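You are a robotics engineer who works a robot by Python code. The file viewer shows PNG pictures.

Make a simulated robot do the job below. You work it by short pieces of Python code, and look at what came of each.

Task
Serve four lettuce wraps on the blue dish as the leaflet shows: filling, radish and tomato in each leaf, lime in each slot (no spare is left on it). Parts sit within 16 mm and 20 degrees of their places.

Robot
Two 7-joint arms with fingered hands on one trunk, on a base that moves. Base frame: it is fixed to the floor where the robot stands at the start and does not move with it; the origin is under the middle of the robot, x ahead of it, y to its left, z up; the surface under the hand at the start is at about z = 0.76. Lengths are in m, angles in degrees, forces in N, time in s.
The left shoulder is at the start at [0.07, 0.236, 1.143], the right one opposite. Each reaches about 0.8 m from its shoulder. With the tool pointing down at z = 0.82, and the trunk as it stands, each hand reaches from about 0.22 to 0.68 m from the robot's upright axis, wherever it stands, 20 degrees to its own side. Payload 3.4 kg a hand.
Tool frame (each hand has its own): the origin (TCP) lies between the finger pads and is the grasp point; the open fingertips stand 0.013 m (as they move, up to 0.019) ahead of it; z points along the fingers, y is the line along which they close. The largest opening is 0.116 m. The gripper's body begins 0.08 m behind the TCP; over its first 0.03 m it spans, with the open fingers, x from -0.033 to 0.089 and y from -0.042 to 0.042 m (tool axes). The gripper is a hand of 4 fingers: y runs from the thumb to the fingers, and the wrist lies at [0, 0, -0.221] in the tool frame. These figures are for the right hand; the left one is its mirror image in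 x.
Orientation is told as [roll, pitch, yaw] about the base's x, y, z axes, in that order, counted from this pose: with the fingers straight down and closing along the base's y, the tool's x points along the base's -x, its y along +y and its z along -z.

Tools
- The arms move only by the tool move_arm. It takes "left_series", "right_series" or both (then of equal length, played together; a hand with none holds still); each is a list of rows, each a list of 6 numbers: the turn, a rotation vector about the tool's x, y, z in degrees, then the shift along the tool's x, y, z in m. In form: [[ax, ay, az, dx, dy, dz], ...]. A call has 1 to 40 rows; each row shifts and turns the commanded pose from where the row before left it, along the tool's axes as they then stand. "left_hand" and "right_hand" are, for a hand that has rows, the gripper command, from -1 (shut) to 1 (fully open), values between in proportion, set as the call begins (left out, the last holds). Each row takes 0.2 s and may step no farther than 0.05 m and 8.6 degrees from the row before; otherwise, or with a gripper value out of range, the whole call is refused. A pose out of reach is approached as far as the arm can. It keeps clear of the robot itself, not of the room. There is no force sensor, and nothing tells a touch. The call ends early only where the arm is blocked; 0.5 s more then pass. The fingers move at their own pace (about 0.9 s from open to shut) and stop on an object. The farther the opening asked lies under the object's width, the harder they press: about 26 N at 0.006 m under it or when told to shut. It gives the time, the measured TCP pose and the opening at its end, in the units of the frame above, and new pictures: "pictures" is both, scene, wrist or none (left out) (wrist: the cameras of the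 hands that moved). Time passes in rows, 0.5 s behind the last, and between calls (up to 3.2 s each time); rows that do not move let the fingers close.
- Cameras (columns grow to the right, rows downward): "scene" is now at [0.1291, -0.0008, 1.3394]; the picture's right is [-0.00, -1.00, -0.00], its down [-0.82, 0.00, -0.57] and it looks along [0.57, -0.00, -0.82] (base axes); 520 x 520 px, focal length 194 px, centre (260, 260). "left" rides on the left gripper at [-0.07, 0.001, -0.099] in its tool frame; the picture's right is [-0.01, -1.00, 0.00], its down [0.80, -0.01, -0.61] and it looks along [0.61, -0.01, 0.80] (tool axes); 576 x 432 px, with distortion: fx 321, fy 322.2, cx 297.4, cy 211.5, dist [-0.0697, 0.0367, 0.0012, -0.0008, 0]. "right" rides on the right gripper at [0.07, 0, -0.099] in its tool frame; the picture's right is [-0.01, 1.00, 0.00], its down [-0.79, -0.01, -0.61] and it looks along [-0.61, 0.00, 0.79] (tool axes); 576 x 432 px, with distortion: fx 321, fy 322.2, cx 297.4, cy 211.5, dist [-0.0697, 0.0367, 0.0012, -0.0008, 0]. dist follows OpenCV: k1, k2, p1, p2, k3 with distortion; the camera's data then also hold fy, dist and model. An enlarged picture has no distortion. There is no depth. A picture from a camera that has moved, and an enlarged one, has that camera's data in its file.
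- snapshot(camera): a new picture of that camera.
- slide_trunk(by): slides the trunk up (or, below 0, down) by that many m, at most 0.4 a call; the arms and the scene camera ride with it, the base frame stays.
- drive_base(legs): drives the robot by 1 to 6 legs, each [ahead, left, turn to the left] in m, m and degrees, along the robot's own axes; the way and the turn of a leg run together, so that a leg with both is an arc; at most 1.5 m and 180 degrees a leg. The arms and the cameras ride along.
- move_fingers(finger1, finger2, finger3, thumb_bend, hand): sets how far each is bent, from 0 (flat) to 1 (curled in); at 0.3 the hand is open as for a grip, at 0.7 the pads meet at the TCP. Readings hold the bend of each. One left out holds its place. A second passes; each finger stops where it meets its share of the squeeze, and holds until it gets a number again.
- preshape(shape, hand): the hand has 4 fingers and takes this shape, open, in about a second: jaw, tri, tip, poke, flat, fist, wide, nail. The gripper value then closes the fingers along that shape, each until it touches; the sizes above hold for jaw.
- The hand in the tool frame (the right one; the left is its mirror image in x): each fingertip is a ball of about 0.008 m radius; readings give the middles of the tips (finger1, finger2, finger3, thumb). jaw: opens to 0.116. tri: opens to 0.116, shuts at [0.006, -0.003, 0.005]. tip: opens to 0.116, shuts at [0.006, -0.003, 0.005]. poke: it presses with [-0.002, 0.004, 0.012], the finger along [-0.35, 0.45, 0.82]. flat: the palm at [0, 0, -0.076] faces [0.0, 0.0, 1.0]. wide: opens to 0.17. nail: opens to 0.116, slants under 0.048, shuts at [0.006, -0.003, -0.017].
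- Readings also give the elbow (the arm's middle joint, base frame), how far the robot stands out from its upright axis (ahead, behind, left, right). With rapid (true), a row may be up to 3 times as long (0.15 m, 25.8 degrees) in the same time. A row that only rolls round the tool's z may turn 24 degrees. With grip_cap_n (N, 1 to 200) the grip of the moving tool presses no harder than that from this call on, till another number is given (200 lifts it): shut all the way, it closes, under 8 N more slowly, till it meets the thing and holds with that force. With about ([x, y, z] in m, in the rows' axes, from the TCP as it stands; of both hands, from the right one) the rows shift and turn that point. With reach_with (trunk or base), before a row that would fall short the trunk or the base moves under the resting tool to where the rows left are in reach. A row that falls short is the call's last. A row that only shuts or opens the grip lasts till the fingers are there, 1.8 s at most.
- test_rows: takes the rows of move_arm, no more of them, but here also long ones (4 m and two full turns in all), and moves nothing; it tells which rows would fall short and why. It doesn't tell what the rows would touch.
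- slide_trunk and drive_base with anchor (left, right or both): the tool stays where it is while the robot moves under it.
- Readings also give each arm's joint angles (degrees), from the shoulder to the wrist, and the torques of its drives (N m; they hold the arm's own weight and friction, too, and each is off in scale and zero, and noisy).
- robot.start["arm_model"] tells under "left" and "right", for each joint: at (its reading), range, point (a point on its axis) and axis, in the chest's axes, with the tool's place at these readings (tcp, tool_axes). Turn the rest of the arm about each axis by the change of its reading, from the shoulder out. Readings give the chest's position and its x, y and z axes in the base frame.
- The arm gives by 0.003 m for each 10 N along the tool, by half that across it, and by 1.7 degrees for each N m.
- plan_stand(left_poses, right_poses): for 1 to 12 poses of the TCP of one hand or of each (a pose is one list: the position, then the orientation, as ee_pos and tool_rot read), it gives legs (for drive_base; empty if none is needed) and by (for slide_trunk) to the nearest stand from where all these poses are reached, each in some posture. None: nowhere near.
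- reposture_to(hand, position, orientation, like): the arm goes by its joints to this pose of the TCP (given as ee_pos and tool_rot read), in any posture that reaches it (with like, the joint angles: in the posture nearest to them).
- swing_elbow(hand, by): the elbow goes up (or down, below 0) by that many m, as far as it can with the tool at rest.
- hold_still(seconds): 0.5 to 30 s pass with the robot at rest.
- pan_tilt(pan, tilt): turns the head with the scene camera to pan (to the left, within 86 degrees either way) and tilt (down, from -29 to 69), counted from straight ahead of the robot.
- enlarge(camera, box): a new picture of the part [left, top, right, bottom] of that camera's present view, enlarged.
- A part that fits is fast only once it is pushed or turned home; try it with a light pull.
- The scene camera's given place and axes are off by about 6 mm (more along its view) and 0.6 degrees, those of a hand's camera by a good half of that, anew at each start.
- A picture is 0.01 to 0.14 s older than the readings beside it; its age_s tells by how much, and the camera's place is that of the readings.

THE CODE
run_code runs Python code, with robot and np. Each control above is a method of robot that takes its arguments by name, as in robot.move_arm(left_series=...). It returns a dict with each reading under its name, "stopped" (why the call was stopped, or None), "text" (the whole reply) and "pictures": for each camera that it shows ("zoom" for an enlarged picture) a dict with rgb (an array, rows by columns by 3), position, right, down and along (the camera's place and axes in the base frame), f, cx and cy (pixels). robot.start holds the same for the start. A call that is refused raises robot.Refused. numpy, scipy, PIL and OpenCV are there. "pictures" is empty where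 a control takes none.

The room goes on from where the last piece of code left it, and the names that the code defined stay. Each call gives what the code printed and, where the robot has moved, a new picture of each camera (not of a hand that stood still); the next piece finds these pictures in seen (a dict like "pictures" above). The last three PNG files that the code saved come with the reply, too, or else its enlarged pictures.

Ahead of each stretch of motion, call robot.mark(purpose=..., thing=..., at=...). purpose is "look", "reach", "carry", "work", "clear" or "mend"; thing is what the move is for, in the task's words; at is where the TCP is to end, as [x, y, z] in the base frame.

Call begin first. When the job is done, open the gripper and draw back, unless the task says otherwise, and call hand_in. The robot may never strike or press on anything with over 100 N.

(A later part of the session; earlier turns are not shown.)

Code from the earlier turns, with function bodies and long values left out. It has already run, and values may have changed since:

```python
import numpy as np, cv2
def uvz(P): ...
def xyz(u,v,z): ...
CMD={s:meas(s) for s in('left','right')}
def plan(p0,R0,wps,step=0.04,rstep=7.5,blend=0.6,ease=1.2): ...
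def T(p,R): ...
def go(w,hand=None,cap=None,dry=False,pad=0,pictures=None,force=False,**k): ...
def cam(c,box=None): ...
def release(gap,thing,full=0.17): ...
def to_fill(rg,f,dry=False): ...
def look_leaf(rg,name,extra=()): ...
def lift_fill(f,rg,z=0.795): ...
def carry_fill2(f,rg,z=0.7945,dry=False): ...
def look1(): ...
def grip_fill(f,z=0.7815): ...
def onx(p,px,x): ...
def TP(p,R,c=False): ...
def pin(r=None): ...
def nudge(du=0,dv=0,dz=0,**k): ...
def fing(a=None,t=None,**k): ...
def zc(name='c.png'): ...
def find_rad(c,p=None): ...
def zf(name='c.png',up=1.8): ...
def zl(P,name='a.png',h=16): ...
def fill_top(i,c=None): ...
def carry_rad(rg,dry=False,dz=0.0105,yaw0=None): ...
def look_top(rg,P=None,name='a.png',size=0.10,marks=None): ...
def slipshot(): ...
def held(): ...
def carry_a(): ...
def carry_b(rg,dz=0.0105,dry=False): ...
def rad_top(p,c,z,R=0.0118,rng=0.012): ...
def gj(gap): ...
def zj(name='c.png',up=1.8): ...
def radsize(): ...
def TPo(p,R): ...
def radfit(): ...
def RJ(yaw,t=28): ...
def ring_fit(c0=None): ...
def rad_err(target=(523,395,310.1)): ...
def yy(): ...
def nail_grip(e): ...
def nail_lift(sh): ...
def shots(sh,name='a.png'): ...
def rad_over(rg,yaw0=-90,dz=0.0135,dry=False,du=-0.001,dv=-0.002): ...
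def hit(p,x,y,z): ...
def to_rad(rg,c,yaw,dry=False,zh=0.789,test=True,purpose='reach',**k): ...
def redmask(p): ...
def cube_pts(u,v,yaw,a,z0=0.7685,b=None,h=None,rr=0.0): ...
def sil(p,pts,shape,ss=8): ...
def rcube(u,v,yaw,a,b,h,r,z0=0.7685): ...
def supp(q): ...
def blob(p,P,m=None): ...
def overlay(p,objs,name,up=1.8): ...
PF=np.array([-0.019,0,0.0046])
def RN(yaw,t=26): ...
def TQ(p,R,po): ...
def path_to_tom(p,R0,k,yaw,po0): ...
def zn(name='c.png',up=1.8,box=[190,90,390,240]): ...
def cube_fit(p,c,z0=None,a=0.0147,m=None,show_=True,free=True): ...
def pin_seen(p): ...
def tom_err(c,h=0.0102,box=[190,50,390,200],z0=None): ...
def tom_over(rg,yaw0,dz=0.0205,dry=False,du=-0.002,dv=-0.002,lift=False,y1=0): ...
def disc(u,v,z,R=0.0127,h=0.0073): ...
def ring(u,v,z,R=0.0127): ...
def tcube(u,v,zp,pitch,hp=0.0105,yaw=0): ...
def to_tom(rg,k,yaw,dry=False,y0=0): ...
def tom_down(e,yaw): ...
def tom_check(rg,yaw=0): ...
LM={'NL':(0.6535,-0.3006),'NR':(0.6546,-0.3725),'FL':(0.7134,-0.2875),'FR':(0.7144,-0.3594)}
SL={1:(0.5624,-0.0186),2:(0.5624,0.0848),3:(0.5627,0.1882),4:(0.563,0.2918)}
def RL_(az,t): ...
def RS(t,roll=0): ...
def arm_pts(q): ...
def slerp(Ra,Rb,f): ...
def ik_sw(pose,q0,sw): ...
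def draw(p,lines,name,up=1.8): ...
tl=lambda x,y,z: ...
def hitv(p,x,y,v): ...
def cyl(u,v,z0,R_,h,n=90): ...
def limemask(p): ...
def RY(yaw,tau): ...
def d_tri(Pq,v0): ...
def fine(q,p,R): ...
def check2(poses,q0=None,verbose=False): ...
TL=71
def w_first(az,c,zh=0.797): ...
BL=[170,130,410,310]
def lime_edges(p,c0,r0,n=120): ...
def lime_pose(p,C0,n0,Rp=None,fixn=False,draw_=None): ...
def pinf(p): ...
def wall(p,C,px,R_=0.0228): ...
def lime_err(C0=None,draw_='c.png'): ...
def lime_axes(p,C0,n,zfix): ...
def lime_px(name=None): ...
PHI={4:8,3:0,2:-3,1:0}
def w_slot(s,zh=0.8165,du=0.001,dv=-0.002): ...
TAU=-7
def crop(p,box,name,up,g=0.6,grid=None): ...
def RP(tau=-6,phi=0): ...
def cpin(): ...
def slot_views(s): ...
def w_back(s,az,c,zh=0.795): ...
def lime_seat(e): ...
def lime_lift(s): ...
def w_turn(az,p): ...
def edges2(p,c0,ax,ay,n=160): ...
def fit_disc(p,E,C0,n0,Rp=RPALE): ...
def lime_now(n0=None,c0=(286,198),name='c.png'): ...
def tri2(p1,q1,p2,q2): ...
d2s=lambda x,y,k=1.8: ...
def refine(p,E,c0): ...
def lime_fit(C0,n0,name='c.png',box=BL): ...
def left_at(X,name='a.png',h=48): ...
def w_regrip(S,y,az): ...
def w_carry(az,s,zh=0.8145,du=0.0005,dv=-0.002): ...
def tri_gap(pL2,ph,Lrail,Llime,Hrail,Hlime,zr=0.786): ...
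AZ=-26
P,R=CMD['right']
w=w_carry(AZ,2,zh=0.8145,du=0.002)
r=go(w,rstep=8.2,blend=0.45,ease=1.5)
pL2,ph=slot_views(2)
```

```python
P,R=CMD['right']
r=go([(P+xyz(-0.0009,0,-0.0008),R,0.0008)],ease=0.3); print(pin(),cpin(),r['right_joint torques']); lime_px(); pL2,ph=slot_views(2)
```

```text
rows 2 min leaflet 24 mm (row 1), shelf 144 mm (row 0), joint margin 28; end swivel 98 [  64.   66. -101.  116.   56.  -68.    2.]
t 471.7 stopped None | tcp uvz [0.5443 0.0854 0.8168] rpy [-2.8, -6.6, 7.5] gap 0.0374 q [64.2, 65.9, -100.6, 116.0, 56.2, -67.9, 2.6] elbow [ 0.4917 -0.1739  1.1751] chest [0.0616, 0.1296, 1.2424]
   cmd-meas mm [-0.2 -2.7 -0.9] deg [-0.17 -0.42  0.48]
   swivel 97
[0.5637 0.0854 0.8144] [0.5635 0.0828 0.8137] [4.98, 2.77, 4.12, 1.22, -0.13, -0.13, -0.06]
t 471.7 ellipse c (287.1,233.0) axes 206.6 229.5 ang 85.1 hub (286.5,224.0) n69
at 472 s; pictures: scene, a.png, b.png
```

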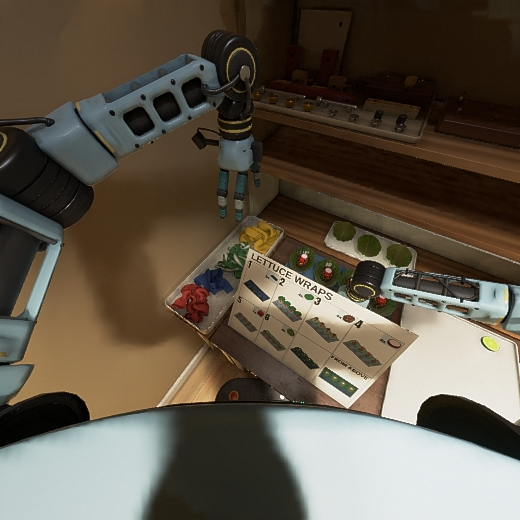

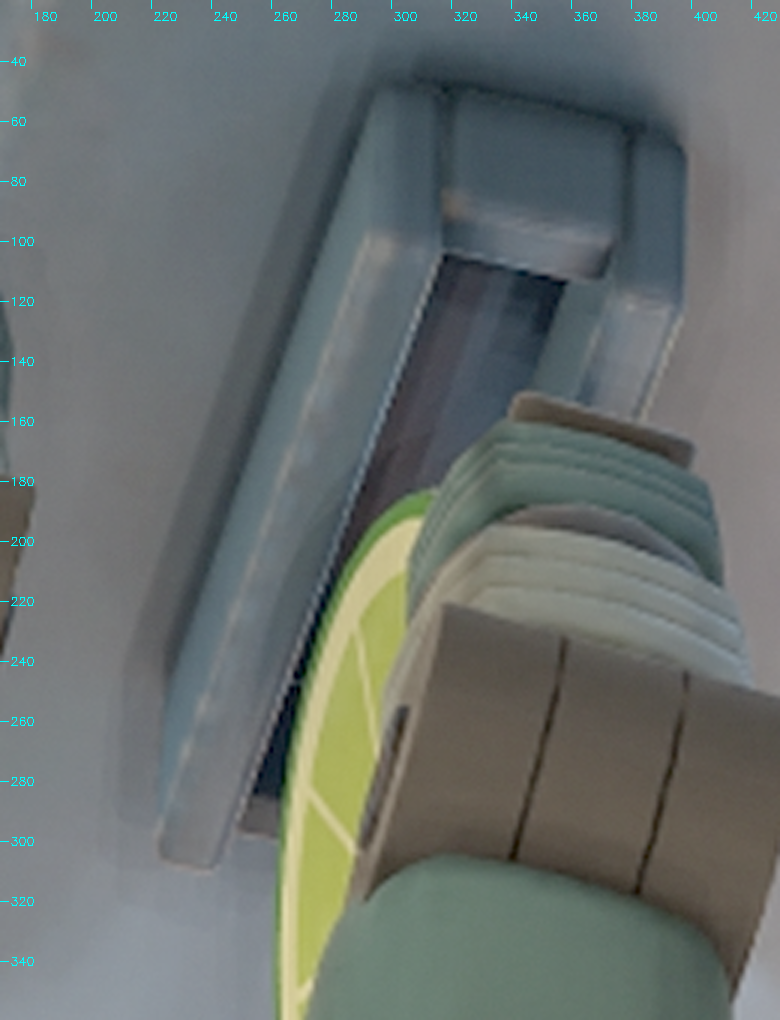

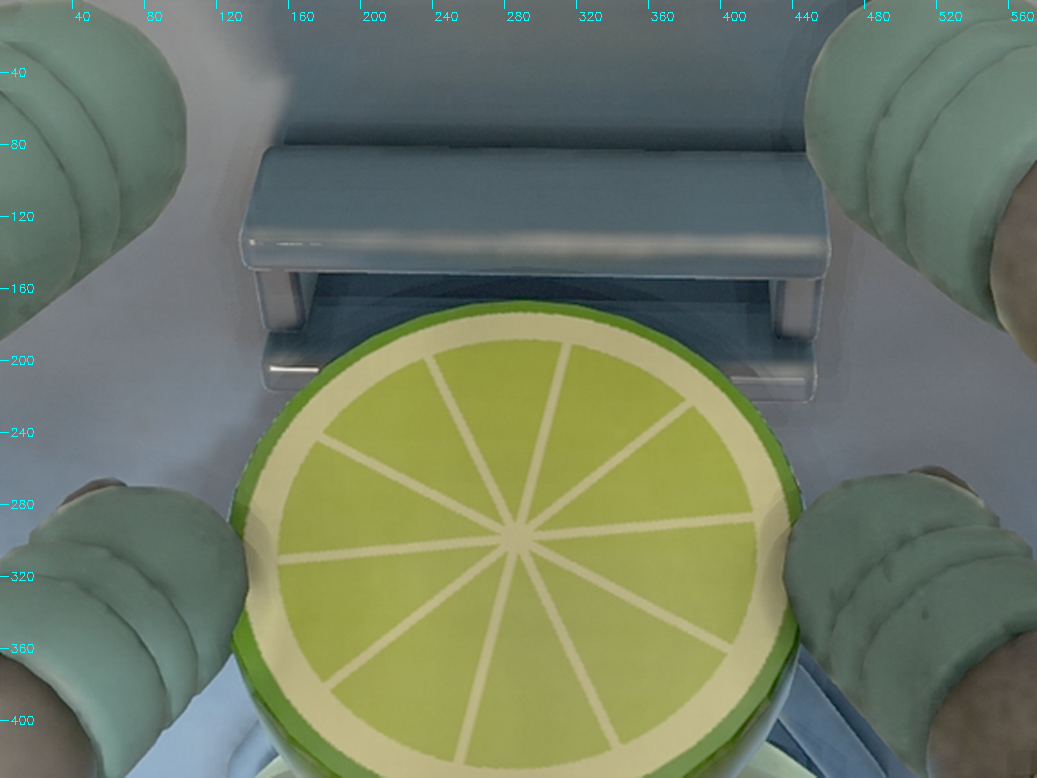

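```python
tri_gap(pL2,ph,[(428,296),(243,805)],[(345,570),(327,608),(312,648)],(522,274),(522,300))
P,R=CMD['right']
r=go([(P+xyz(0.0004,0,-0.0022),R,0.0012)],ease=0.3); print(pin(),cpin(),r['right_joint torques']); lime_px(); pL2,ph=slot_views(2)
```

```text
m1 0.37 s1 0.198 m2 1.97 s2 0.770 -> du -0.18 dz 2.80 rail [0.5565 0.0851 0.786 ]
rows 3 min leaflet 24 mm (row 2), shelf 144 mm (row 2), joint margin 28; end swivel 98 [  64.   66. -101.  116.   55.  -67.    2.]
t 472.6 stopped None | tcp uvz [0.5449 0.0853 0.8131] rpy [-2.8, -6.6, 7.5] gap 0.037 q [63.9, 65.8, -100.7, 115.7, 56.0, -67.6, 2.6] elbow [ 0.4917 -0.1739  1.1751] chest [0.0617, 0.1296, 1.2424]
   cmd-meas mm [-0.4 -2.6  0.6] deg [-0.17 -0.42  0.48]
   swivel 97
[0.5643 0.0853 0.8107] [0.5639 0.0828 0.8115] [5.25, 1.91, 4.22, 1.14, -0.13, 0.02, -0.08]
t 472.6 ellipse c (287.2,232.8) axes 206.2 229.5 ang 85.2 hub (286.4,223.9) n95
at 473 s; pictures: scene, a.png, b.png
```

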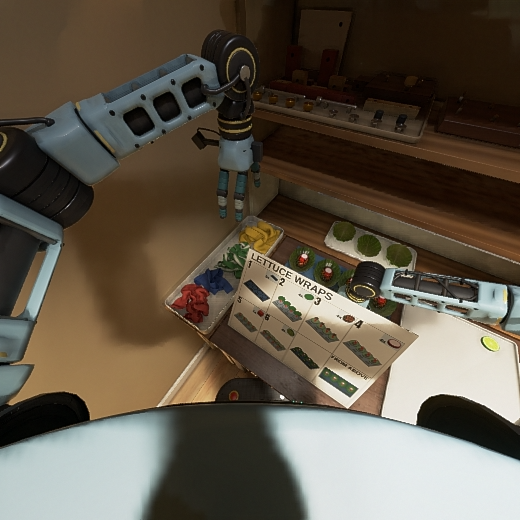

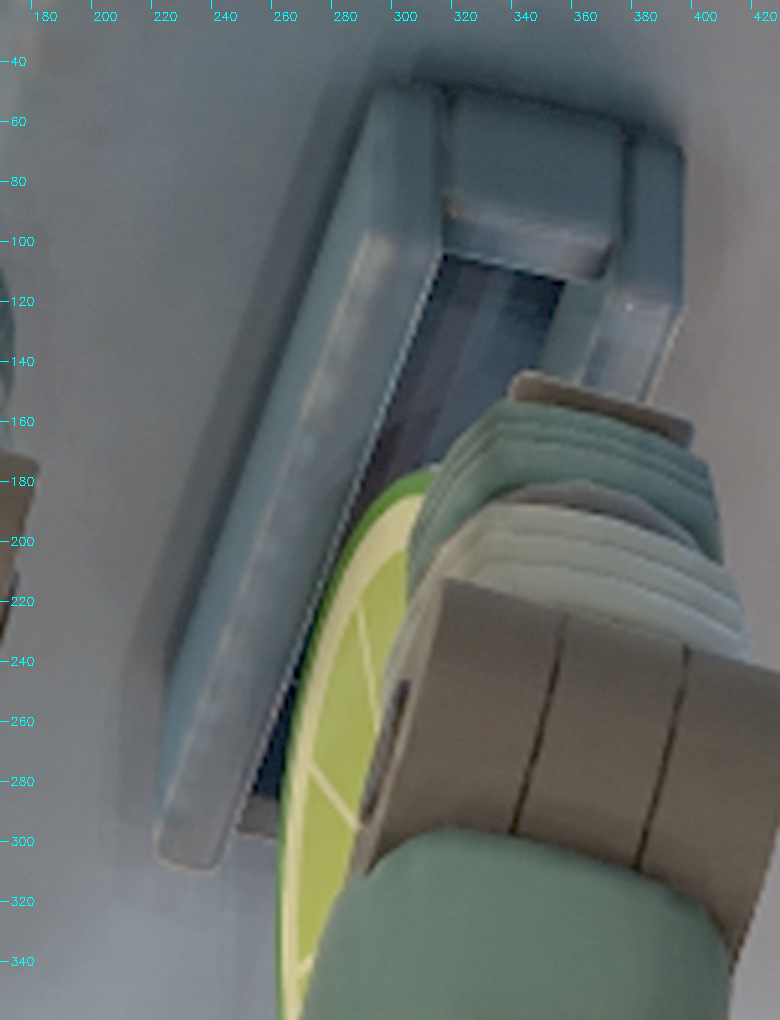

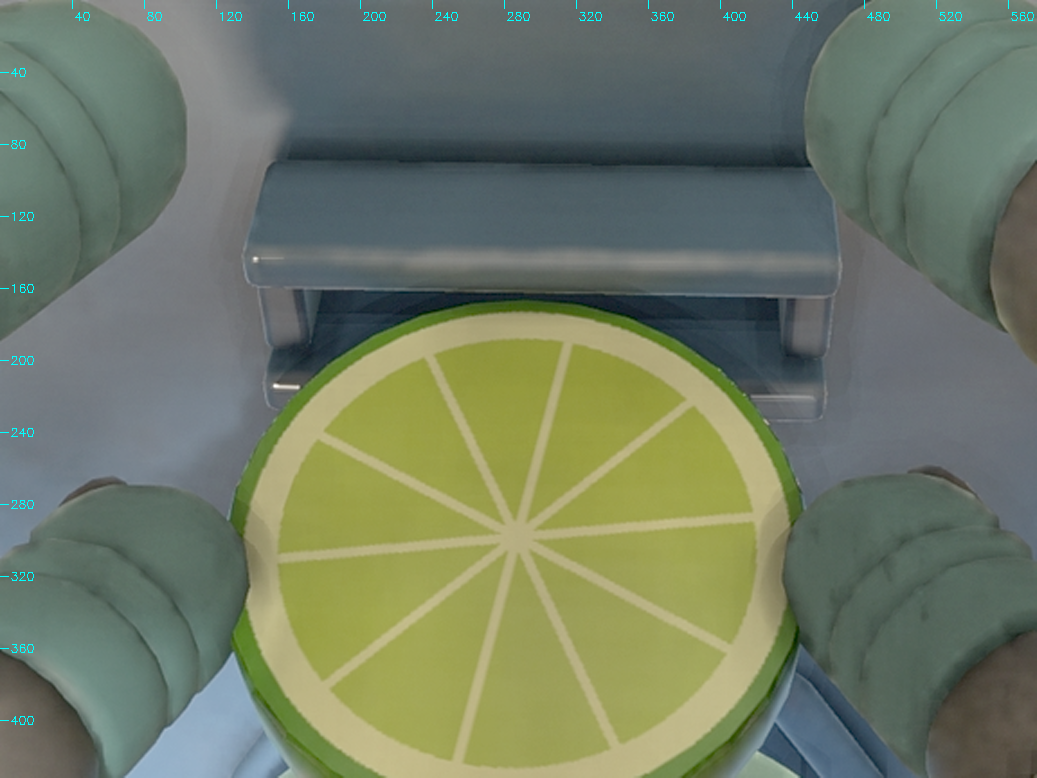

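```python
P,R=CMD['right']
r=go([(P+xyz(0.0006,0.0005,-0.0003),R,0.0008),(P+xyz(0.0006,0.0012,-0.0035),R,0.0016)],ease=0.3,blend=0.1); print(pin(),cpin(),r['right_joint torques']); lime_px(); pL2,ph=slot_views(2)
```

```text
rows 4 min leaflet 24 mm (row 3), shelf 144 mm (row 1), joint margin 28; end swivel 98 [  63.   65. -101.  115.   55.  -67.    2.]
t 473.6 stopped None | tcp uvz [0.5466 0.0845 0.8115] rpy [-2.8, -6.6, 7.5] gap 0.0371 q [63.7, 65.4, -100.7, 115.1, 55.9, -67.3, 2.6] elbow [ 0.4906 -0.1743  1.1747] chest [0.0617, 0.1296, 1.2424]
   cmd-meas mm [-1.5 -0.6 -1.3] deg [-0.17 -0.42  0.48]
   swivel 97
[0.566  0.0845 0.8091] [0.5645 0.084  0.808 ] [5.28, 1.85, 4.32, 1.01, -0.09, 0.02, -0.07]
t 473.6 ellipse c (287.1,232.3) axes 206.8 229.2 ang 84.5 hub (286.4,223.9) n82
at 474 s; pictures: scene, a.png, b.png
```

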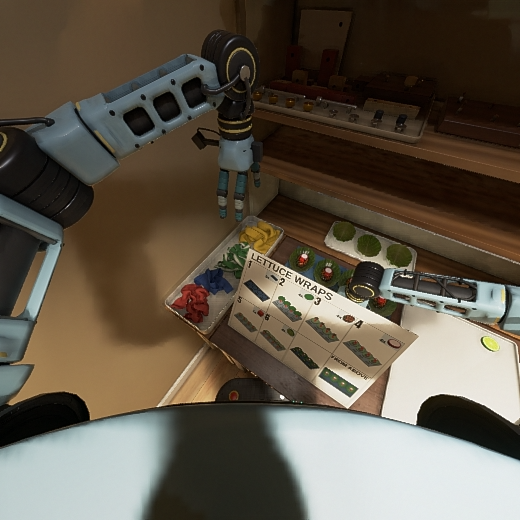

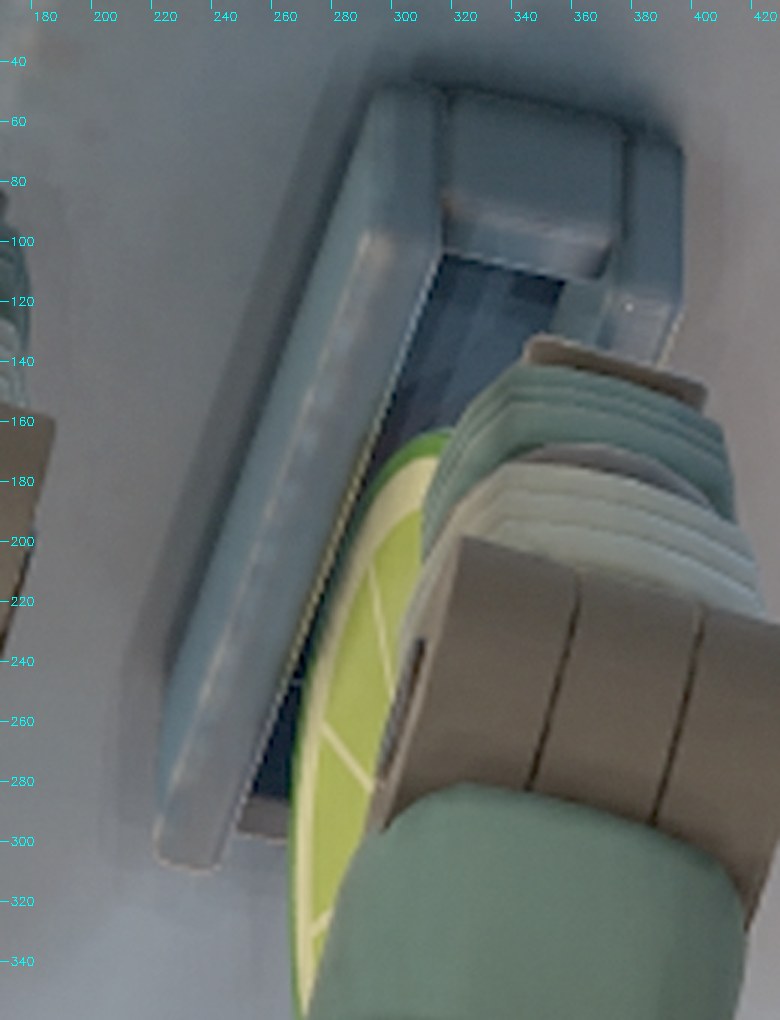

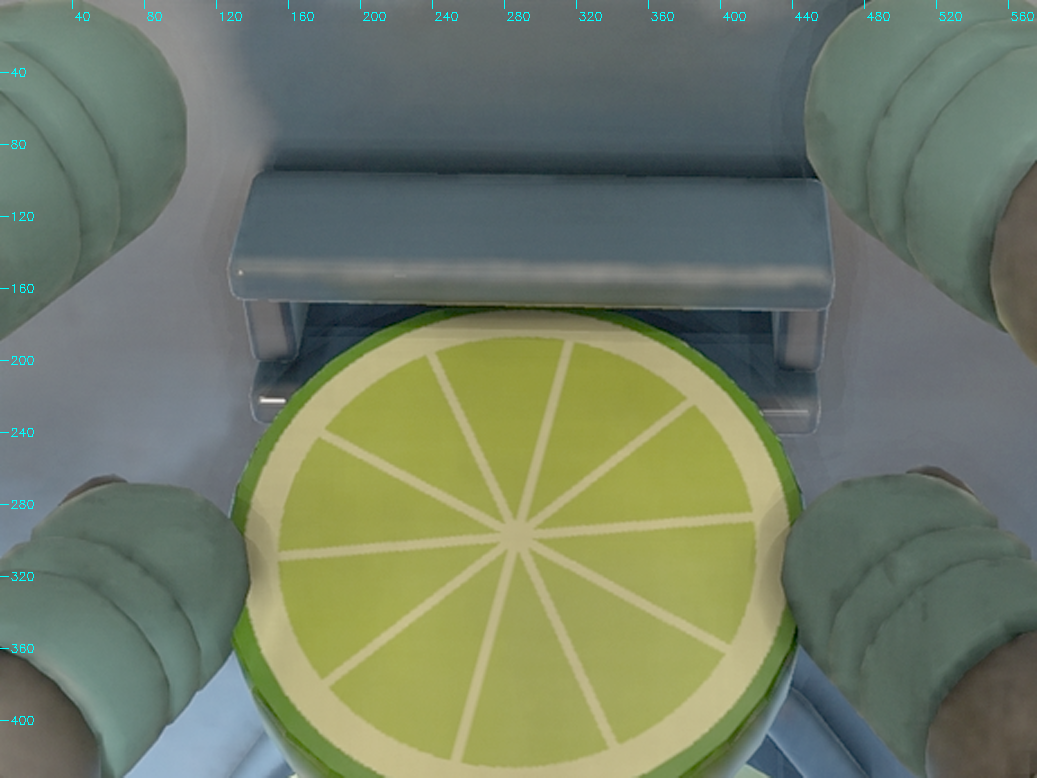

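```python
P,R=CMD['right']
r=go([(P+xyz(-0.0003,0.0006,-0.005),R,0.002)],ease=0.3); print(pin(),cpin(),r['right_joint torques']); lime_px(); pL2,ph=slot_views(2)
```

```text
rows 3 min leaflet 24 mm (row 2), shelf 145 mm (row 0), joint margin 29; end swivel 98 [  63.   65. -101.  114.   55.  -67.    3.]
t 474.7 stopped None | tcp uvz [0.5446 0.087  0.8077] rpy [-2.8, -6.7, 7.6] gap 0.0373 q [63.2, 64.8, -100.8, 114.3, 55.5, -66.9, 2.8] elbow [ 0.4919 -0.1721  1.1728] chest [0.0596, 0.13, 1.2421]
   cmd-meas mm [ 0.2 -2.5 -2.5] deg [-0.18 -0.32  0.38]
   swivel 98
[0.564  0.087  0.8054] [0.5642 0.0846 0.803 ] [4.97, 1.95, 3.98, 0.73, -0.3, 0.07, -0.05]
t 474.7 ellipse c (284.4,236.0) axes 209.9 230.4 ang 83.9 hub (283.3,226.8) n83
at 475 s; pictures: scene, right, a.png, b.png
```

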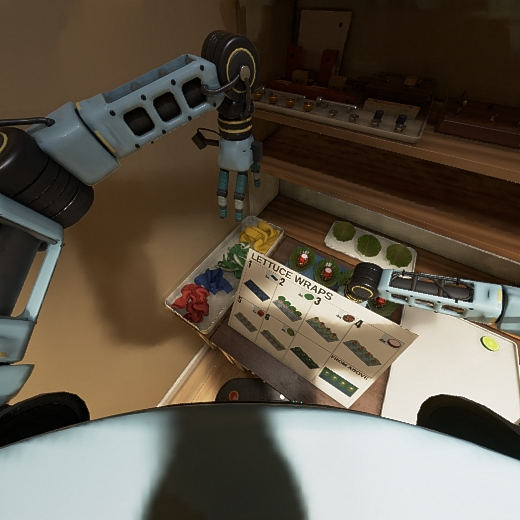

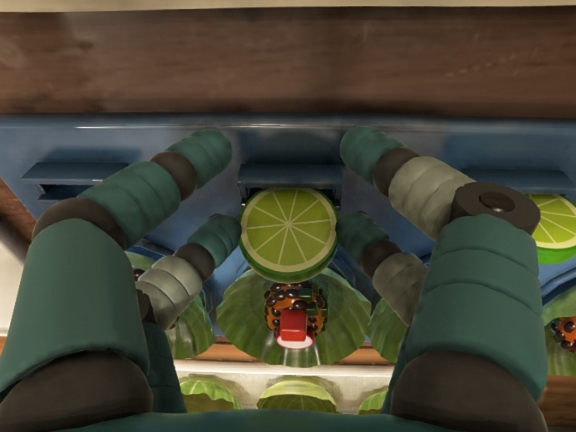

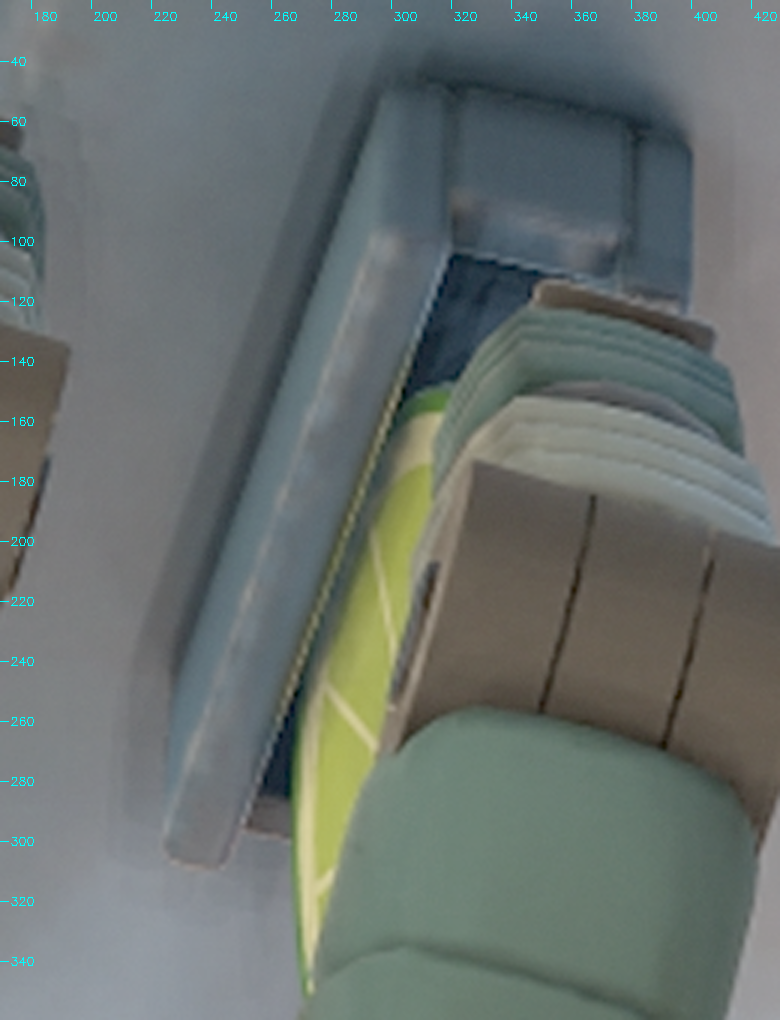

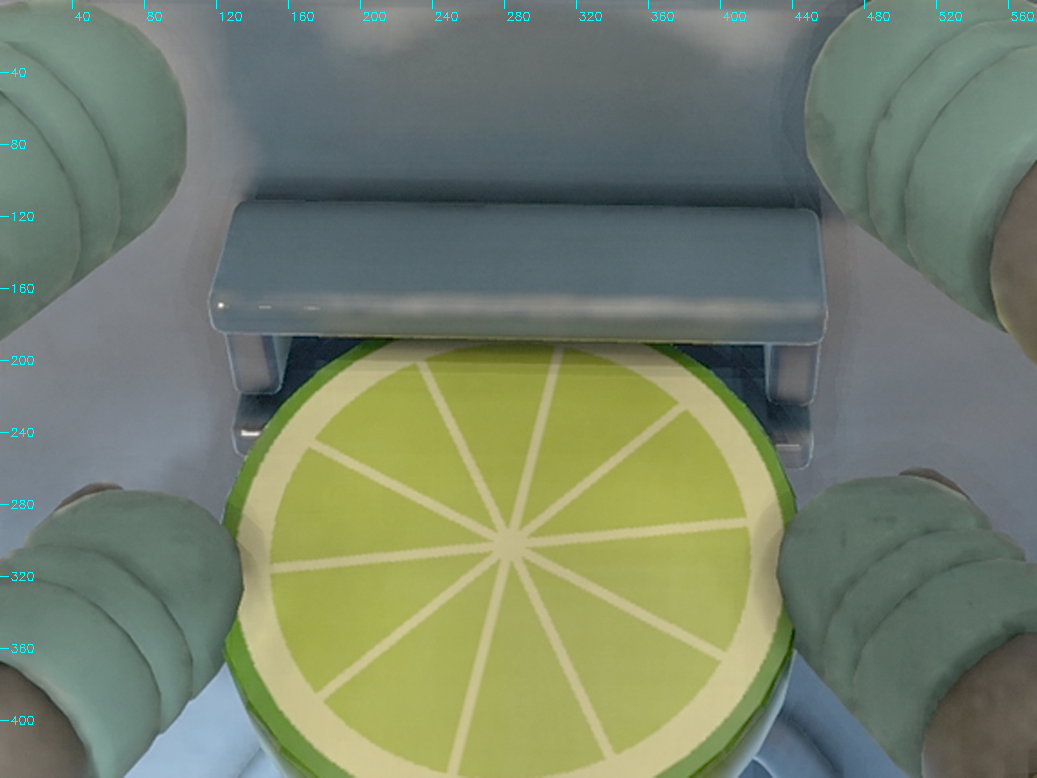

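```python
r=release(0.054,'lime slice',0.116); pL2,ph=slot_views(2)
p=cam('right',BL); 
try:
    C,n,info=lime_pose(p,pinf(p)+xyz(-0.003,0,-0.007),xyz(-1,0,0.1)); print(uvz(C),uvz(n),info)
except Exception as ex: print(ex)
```

```text
rows 1 min leaflet 24 mm (row 0), shelf 146 mm (row 0), joint margin 30; end swivel 98 [  63.   65. -101.  114.   55.  -66.    2.]
t 476.2 stopped None | tcp uvz [0.5455 0.0873 0.8058] rpy [-2.8, -6.6, 7.5] gap 0.0528 q [63.1, 64.7, -100.9, 114.2, 55.5, -66.7, 2.8] elbow [ 0.4919 -0.1721  1.1728] chest [0.0613, 0.1285, 1.2409]
   cmd-meas mm [-0.7 -2.8 -0.6] deg [-0.17 -0.42  0.48]
   swivel 98
zero-size array to reduction operation minimum which has no identity
at 476 s; pictures: scene, right, a.png, b.png
```

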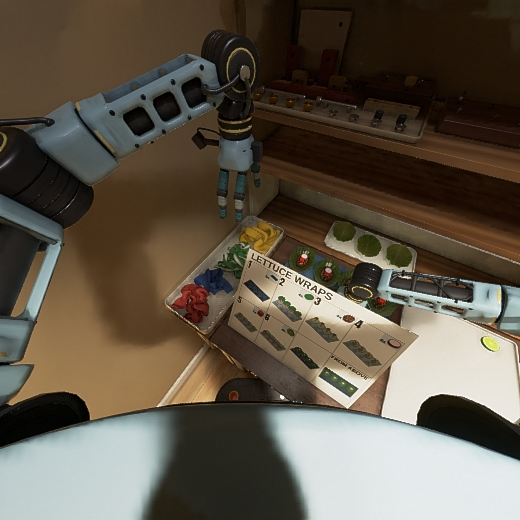

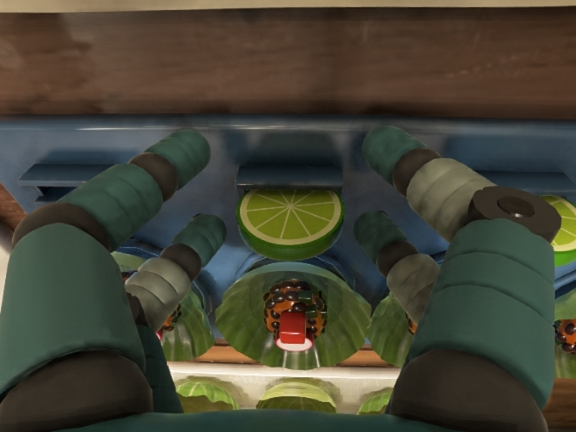

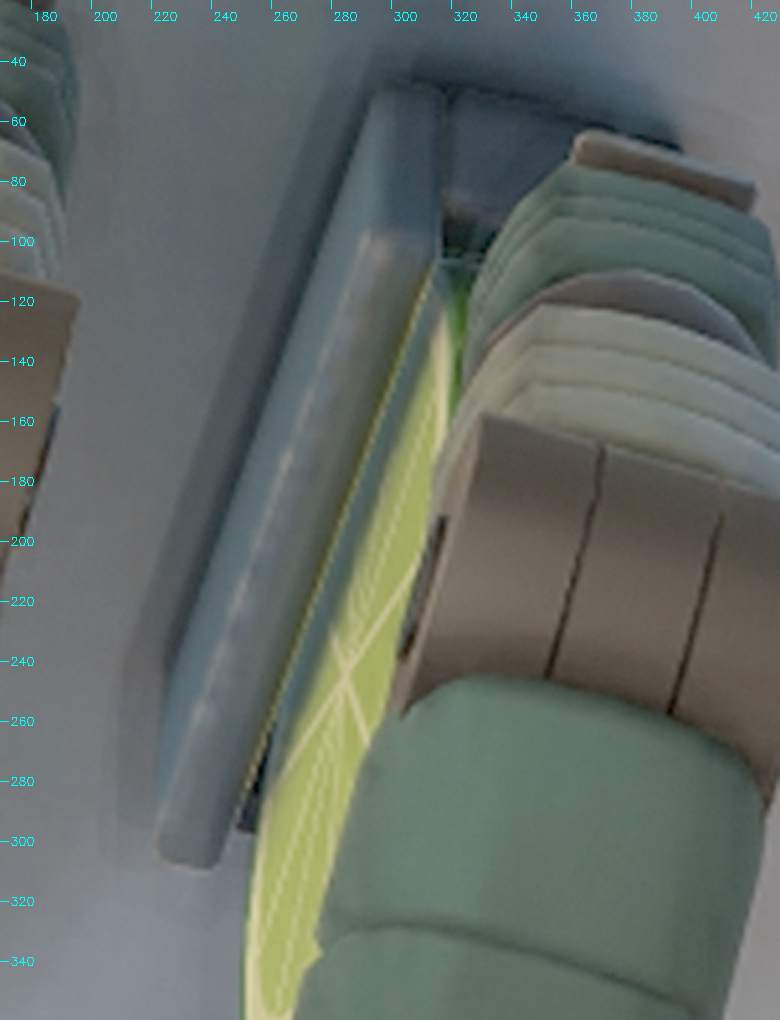

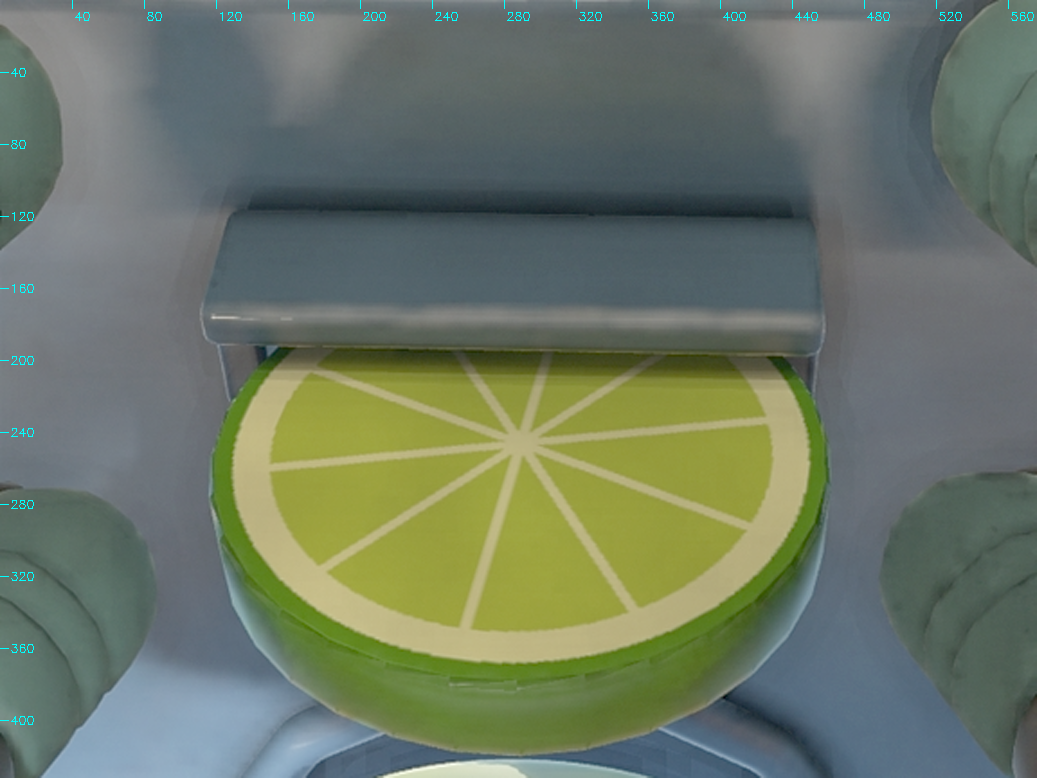

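```python
c=LM['FR']
for az in (-26,-32):
    w=w_back(2,az,(c[0]+0.0,c[1]-0.001),0.792); ps=plan(*CMD['right'],w,rstep=8.2,blend=0.45,step=0.045); print(az); q=check2(ps)
    print('   max u of tips',max(uvz(P_+R_@np.array([sx*0.019,sy*0.035,0.0046]))[0]+0.008 for P_,R_ in ps for sx in (-1,1) for sy in (-1,1)))
    w2=w_turn(az,(c[0],c[1],0.79))+w_slot(1,zh=0.8145,du=0.0012); ps2=plan(*ps[-1],w2,rstep=8.2,blend=0.45,ease=1.5); q2=check2(ps2,q)
    check2(plan(*ps2[-1],[TP((SL[1][0]+0.0015,SL[1][1]-0.002,0.802),RP(TAU,PHI[1]))]),q2)
# lowest point of the carried lime and where it passes
for P_,R_ in ps2[-12:]: print(np.round(uvz(P_+R_@PF),3))
```

```text
-26
rows 27 leaflet 20(r0) brace 17(r0) floor 20(r26) shelf 56 margin 26 maxdq 8 [  41.   79. -121.   72.  -24.  -58.  -96.] sw 165
   max u of tips 0.7488625014554643
rows 27 leaflet 27(r26) brace 52(r26) floor 26(r0) shelf 41 margin 21 maxdq 7 [  62.   88. -104.  123.   55.  -55.   -9.] sw 109
rows 2 leaflet 22(r1) brace 52(r1) floor 109(r1) shelf 137 margin 22 maxdq 1 [  61.   86. -105.  121.   53.  -53.   -8.] sw 110
-32
rows 27 leaflet 20(r0) brace 17(r0) floor 20(r26) shelf 52 margin 26 maxdq 8 [  43.   78. -120.   73.  -15.  -59. -101.] sw 161
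   max u of tips 0.7514388774833112
rows 27 leaflet 27(r26) brace 52(r26) floor 26(r0) shelf 36 margin 21 maxdq 7 [  62.   88. -104.  123.   55.  -55.   -9.] sw 109
rows 2 leaflet 22(r1) brace 52(r1) floor 109(r1) shelf 137 margin 22 maxdq 1 [  61.   86. -105.  121.   53.  -53.   -8.] sw 110
[ 0.625 -0.205  0.825]
[ 0.618 -0.192  0.825]
[ 0.609 -0.176  0.824]
[ 0.599 -0.16   0.824]
[ 0.591 -0.143  0.823]
[ 0.585 -0.121  0.823]
[ 0.581 -0.097  0.823]
[ 0.576 -0.074  0.824]
[ 0.571 -0.05   0.824]
[ 0.567 -0.03   0.823]
[ 0.564 -0.022  0.817]
[ 0.564 -0.021  0.814]
at 476 s; pictures: none, as the robot has not moved
```

```python
AZ=-26; c=LM['FR']
w=w_back(2,AZ,(c[0],c[1]-0.001),0.792)
robot.mark(purpose='reach',thing='lime slice',at=list(TP((*c,0.774),RY(AZ+180,TL))[0]))
r=go(w,rstep=8.2,blend=0.45,step=0.045); print(pin(),r['right_joint torques'])
e,C=lime_err(xyz(c[0]-0.003,c[1]+0.001,0.775)); left_at(xyz(0.58,0.13,0.8),h=80);
```

```text
rows 27 min leaflet 25 mm (row 0), shelf 73 mm (row 9), joint margin 26; end swivel 165 [  41.   79. -121.   72.  -24.  -58.  -96.]
t 482.1 stopped None | tcp uvz [ 0.7155 -0.3612  0.8106] rpy [-0.4, 70.7, 160.2] gap 0.0533 q [41.1, 79.4, -120.9, 72.8, -23.2, -58.3, -96.3] elbow [ 0.4335 -0.2421  1.1733] chest [0.0599, 0.1268, 1.2413]
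   cmd-meas mm [ 0.5 -0.   0.9] deg [-0.22 -0.24  0.42]
   swivel 165
[ 0.7138 -0.3603  0.7911] [2.0, 9.32, 1.24, -2.11, -0.01, -0.61, -0.12]
lime top [ 0.7105 -0.3579  0.7763] n [0.0015 0.0011 1.    ] (96, 0.014) top - pin mm [  0.5   1.2 -16.4]
at 482 s; pictures: scene, right, c.png, a.png
```

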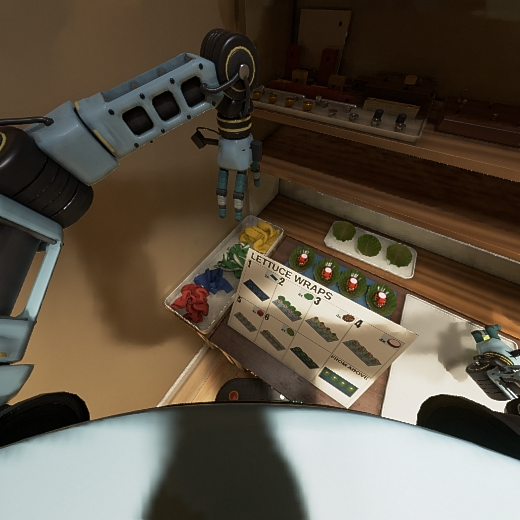

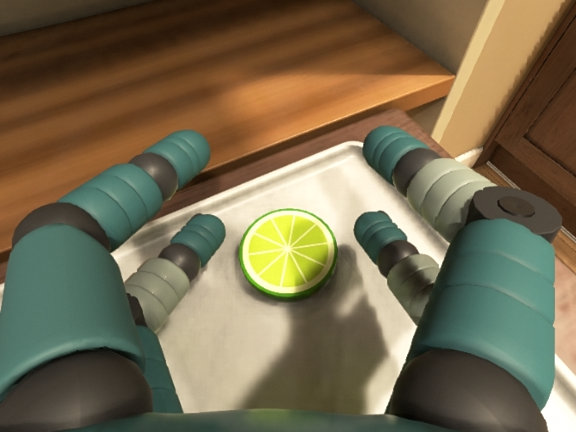

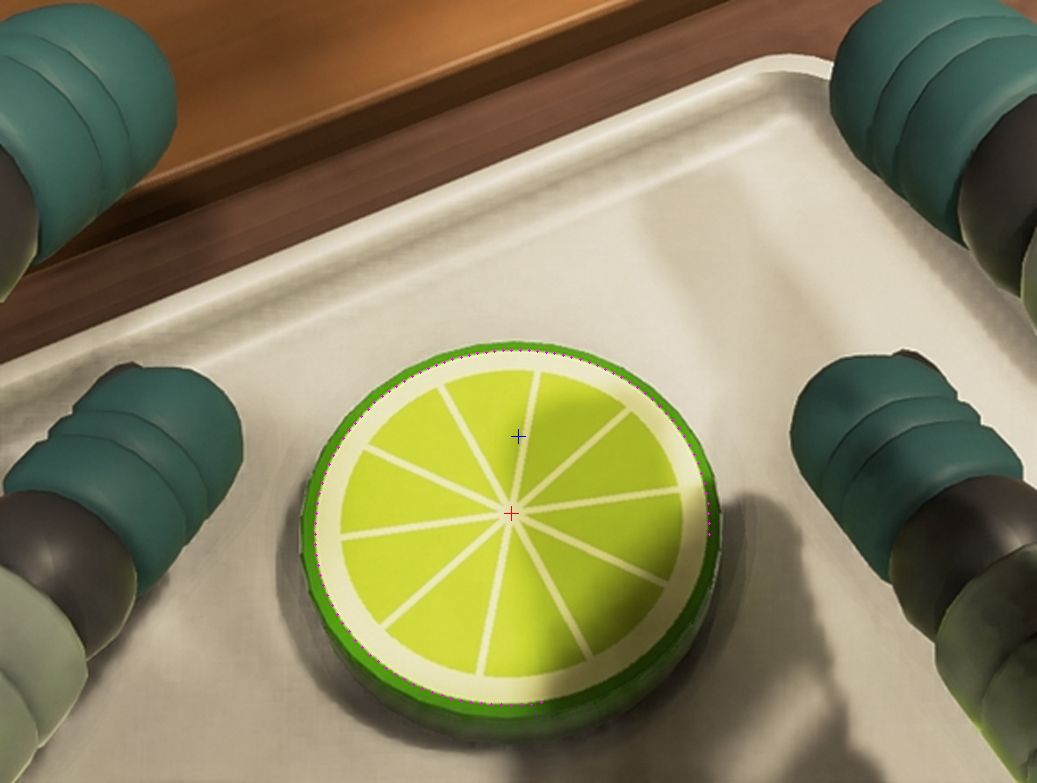

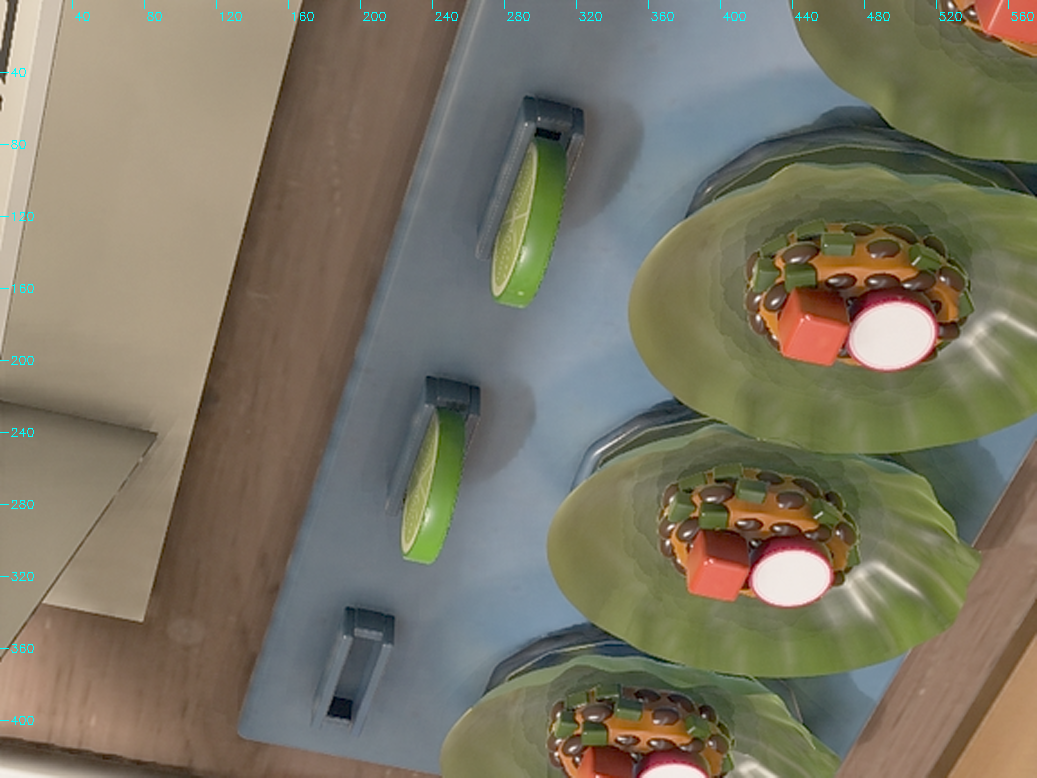

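```python
P,R=CMD['right']
r=go([(P+e+xyz(0,0,0.0002),R,0.006)],ease=0.7); print(pin(),r['right_joint torques']); e,C=lime_err(C)
e,C=lime_seat(e)
```

```text
rows 4 min leaflet 169 mm (row 3), shelf 147 mm (row 0), joint margin 26; end swivel 168 [  39.   75. -121.   67.  -22.  -58.  -94.]
t 483.5 stopped None | tcp uvz [ 0.7154 -0.3602  0.7936] rpy [-0.4, 70.7, 160.1] gap 0.0533 q [38.9, 75.5, -121.1, 68.5, -21.9, -58.2, -94.3] elbow [ 0.4376 -0.2342  1.1579] chest [0.06, 0.127, 1.2412]
   cmd-meas mm [1.1 0.2 1.7] deg [-0.22 -0.24  0.52]
   swivel 167
[ 0.7137 -0.3593  0.7741] [2.24, 10.39, 1.0, -1.66, -0.08, -0.65, -0.04]
lime top [ 0.712  -0.357   0.7748] n [-0.0009  0.0003  1.    ] (120, 0.017) top - pin mm [ 0.2 -0.5 -0.6]
rows 3 min leaflet 166 mm (row 2), shelf 161 mm (row 0), joint margin 26; end swivel 168 [  38.   74. -121.   66.  -22.  -58.  -93.]
t 484.5 stopped None | tcp uvz [ 0.7156 -0.3587  0.7923] rpy [-0.1, 70.8, 160.4] gap 0.0531 q [38.5, 74.8, -121.1, 67.6, -21.6, -58.2, -94.0] elbow [ 0.441  -0.2324  1.159 ] chest [0.0609, 0.128, 1.2405]
   cmd-meas mm [ 0.4 -1.5 -0.5] deg [-0.1  -0.18  0.51]
   swivel 168
[ 0.7139 -0.3578  0.7728] [1.65, 7.93, 0.84, -0.87, 0.04, -0.17, -0.03]
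lime top [ 0.7115 -0.3573  0.7757] n [ 0.0019 -0.0013  1.    ] (120, 0.019) top - pin mm [ 0.1 -0.9  1.4]
at 485 s; pictures: scene, right, c.png
```

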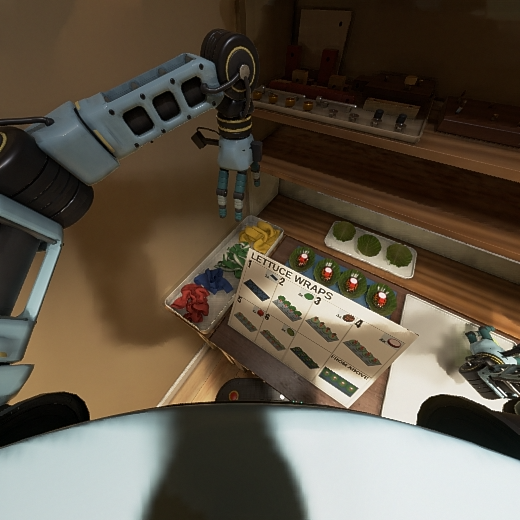

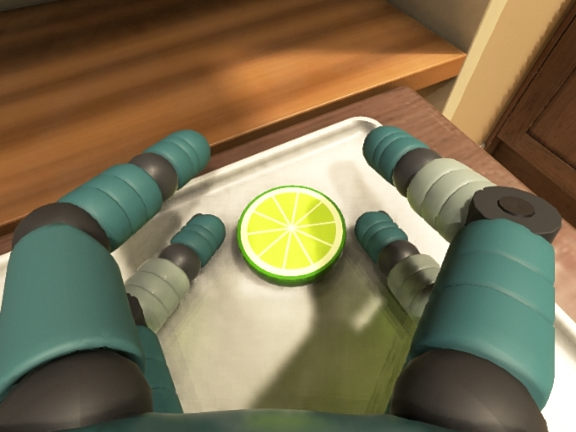

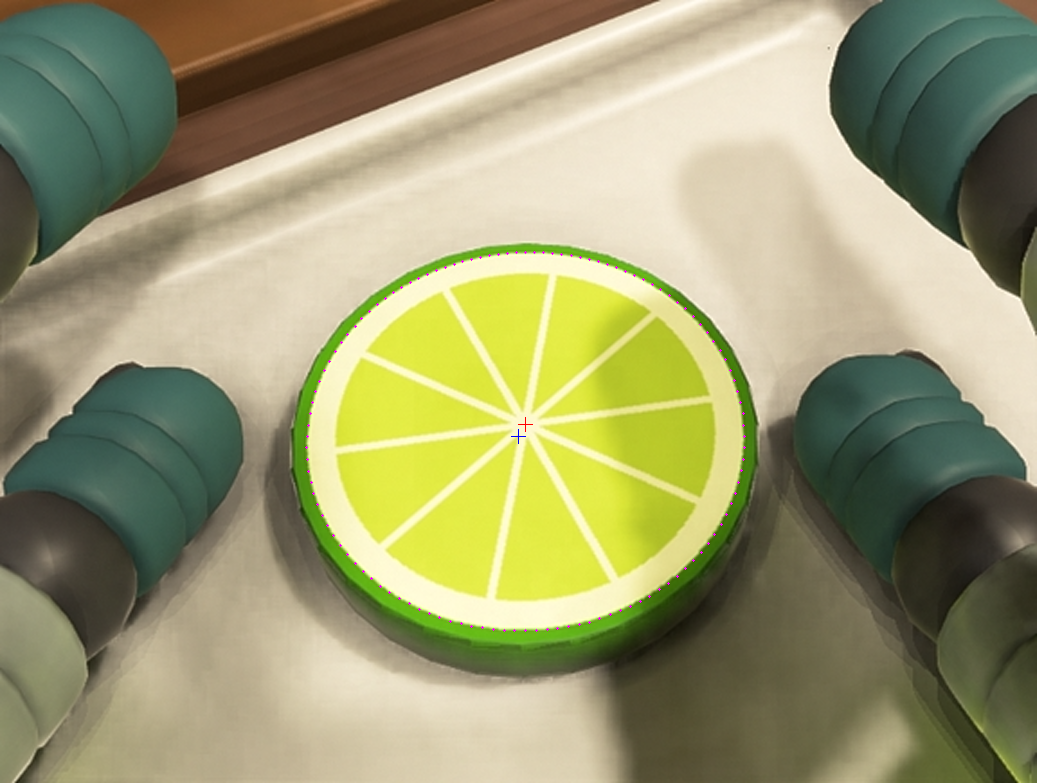

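```python
P,R=CMD['right']
r=go([(P+xyz(-0.0003,-0.0003,-0.0006),R)],hand=gj(0.0465),cap=200,ease=0.01); print(pin(),r['right_joint torques'],r['right_fingertips']); lime_px()
lime_lift(1);
```

```text
rows 1 min leaflet 166 mm (row 0), shelf 164 mm (row 0), joint margin 26; end swivel 169 [  38.   74. -121.   66.  -22.  -58.  -93.]
t 485.6 stopped None | tcp uvz [ 0.7138 -0.3598  0.7912] rpy [-0.2, 70.8, 160.2] gap 0.0455 q [38.3, 74.5, -121.1, 67.4, -21.6, -58.3, -93.8] elbow [ 0.4377 -0.2304  1.1552] chest [0.0595, 0.128, 1.2425]
   cmd-meas mm [ 2.  -0.7 -0. ] deg [-0.13 -0.17  0.61]
   swivel 168
[ 0.7121 -0.3589  0.7717] [1.05, 7.3, 0.24, -0.29, 0.2, 0.49, 0.01] [[0.0192, 0.0297, 0.0049], [-0.0192, 0.0285, 0.0037], [-0.0198, -0.0315, 0.0059], [0.0171, -0.0307, 0.0051]]
t 485.6 ellipse c (283.3,238.9) axes 208.0 237.4 ang 84.0 hub (283.5,230.1) n120
rows 6 min leaflet 165 mm (row 0), shelf 146 mm (row 5), joint margin 26; end swivel 165 [  40.   78. -121.   71.  -23.  -58.  -96.]
t 487.6 stopped None | tcp uvz [ 0.7155 -0.3583  0.8091] rpy [-0.5, 70.6, 160.1] gap 0.0376 q [40.5, 79.0, -120.2, 72.7, -22.8, -58.4, -96.7] elbow [ 0.4355 -0.2417  1.1717] chest [0.0614, 0.1271, 1.2403]
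   cmd-meas mm [ 0.3 -2.2  0.1] deg [-0.29 -0.32  0.43]
   swivel 164
[ 0.7137 -0.3573  0.7897] [[0.0187, 0.0263, 0.0052], [-0.0196, 0.0287, 0.0047], [-0.0195, -0.0291, 0.0046], [0.0177, -0.0278, 0.0051]]
t 487.6 ellipse c (289.6,236.4) axes 205.5 234.5 ang 85.6 hub (285.4,228.2) n117
at 488 s; pictures: scene, right, c.png
```

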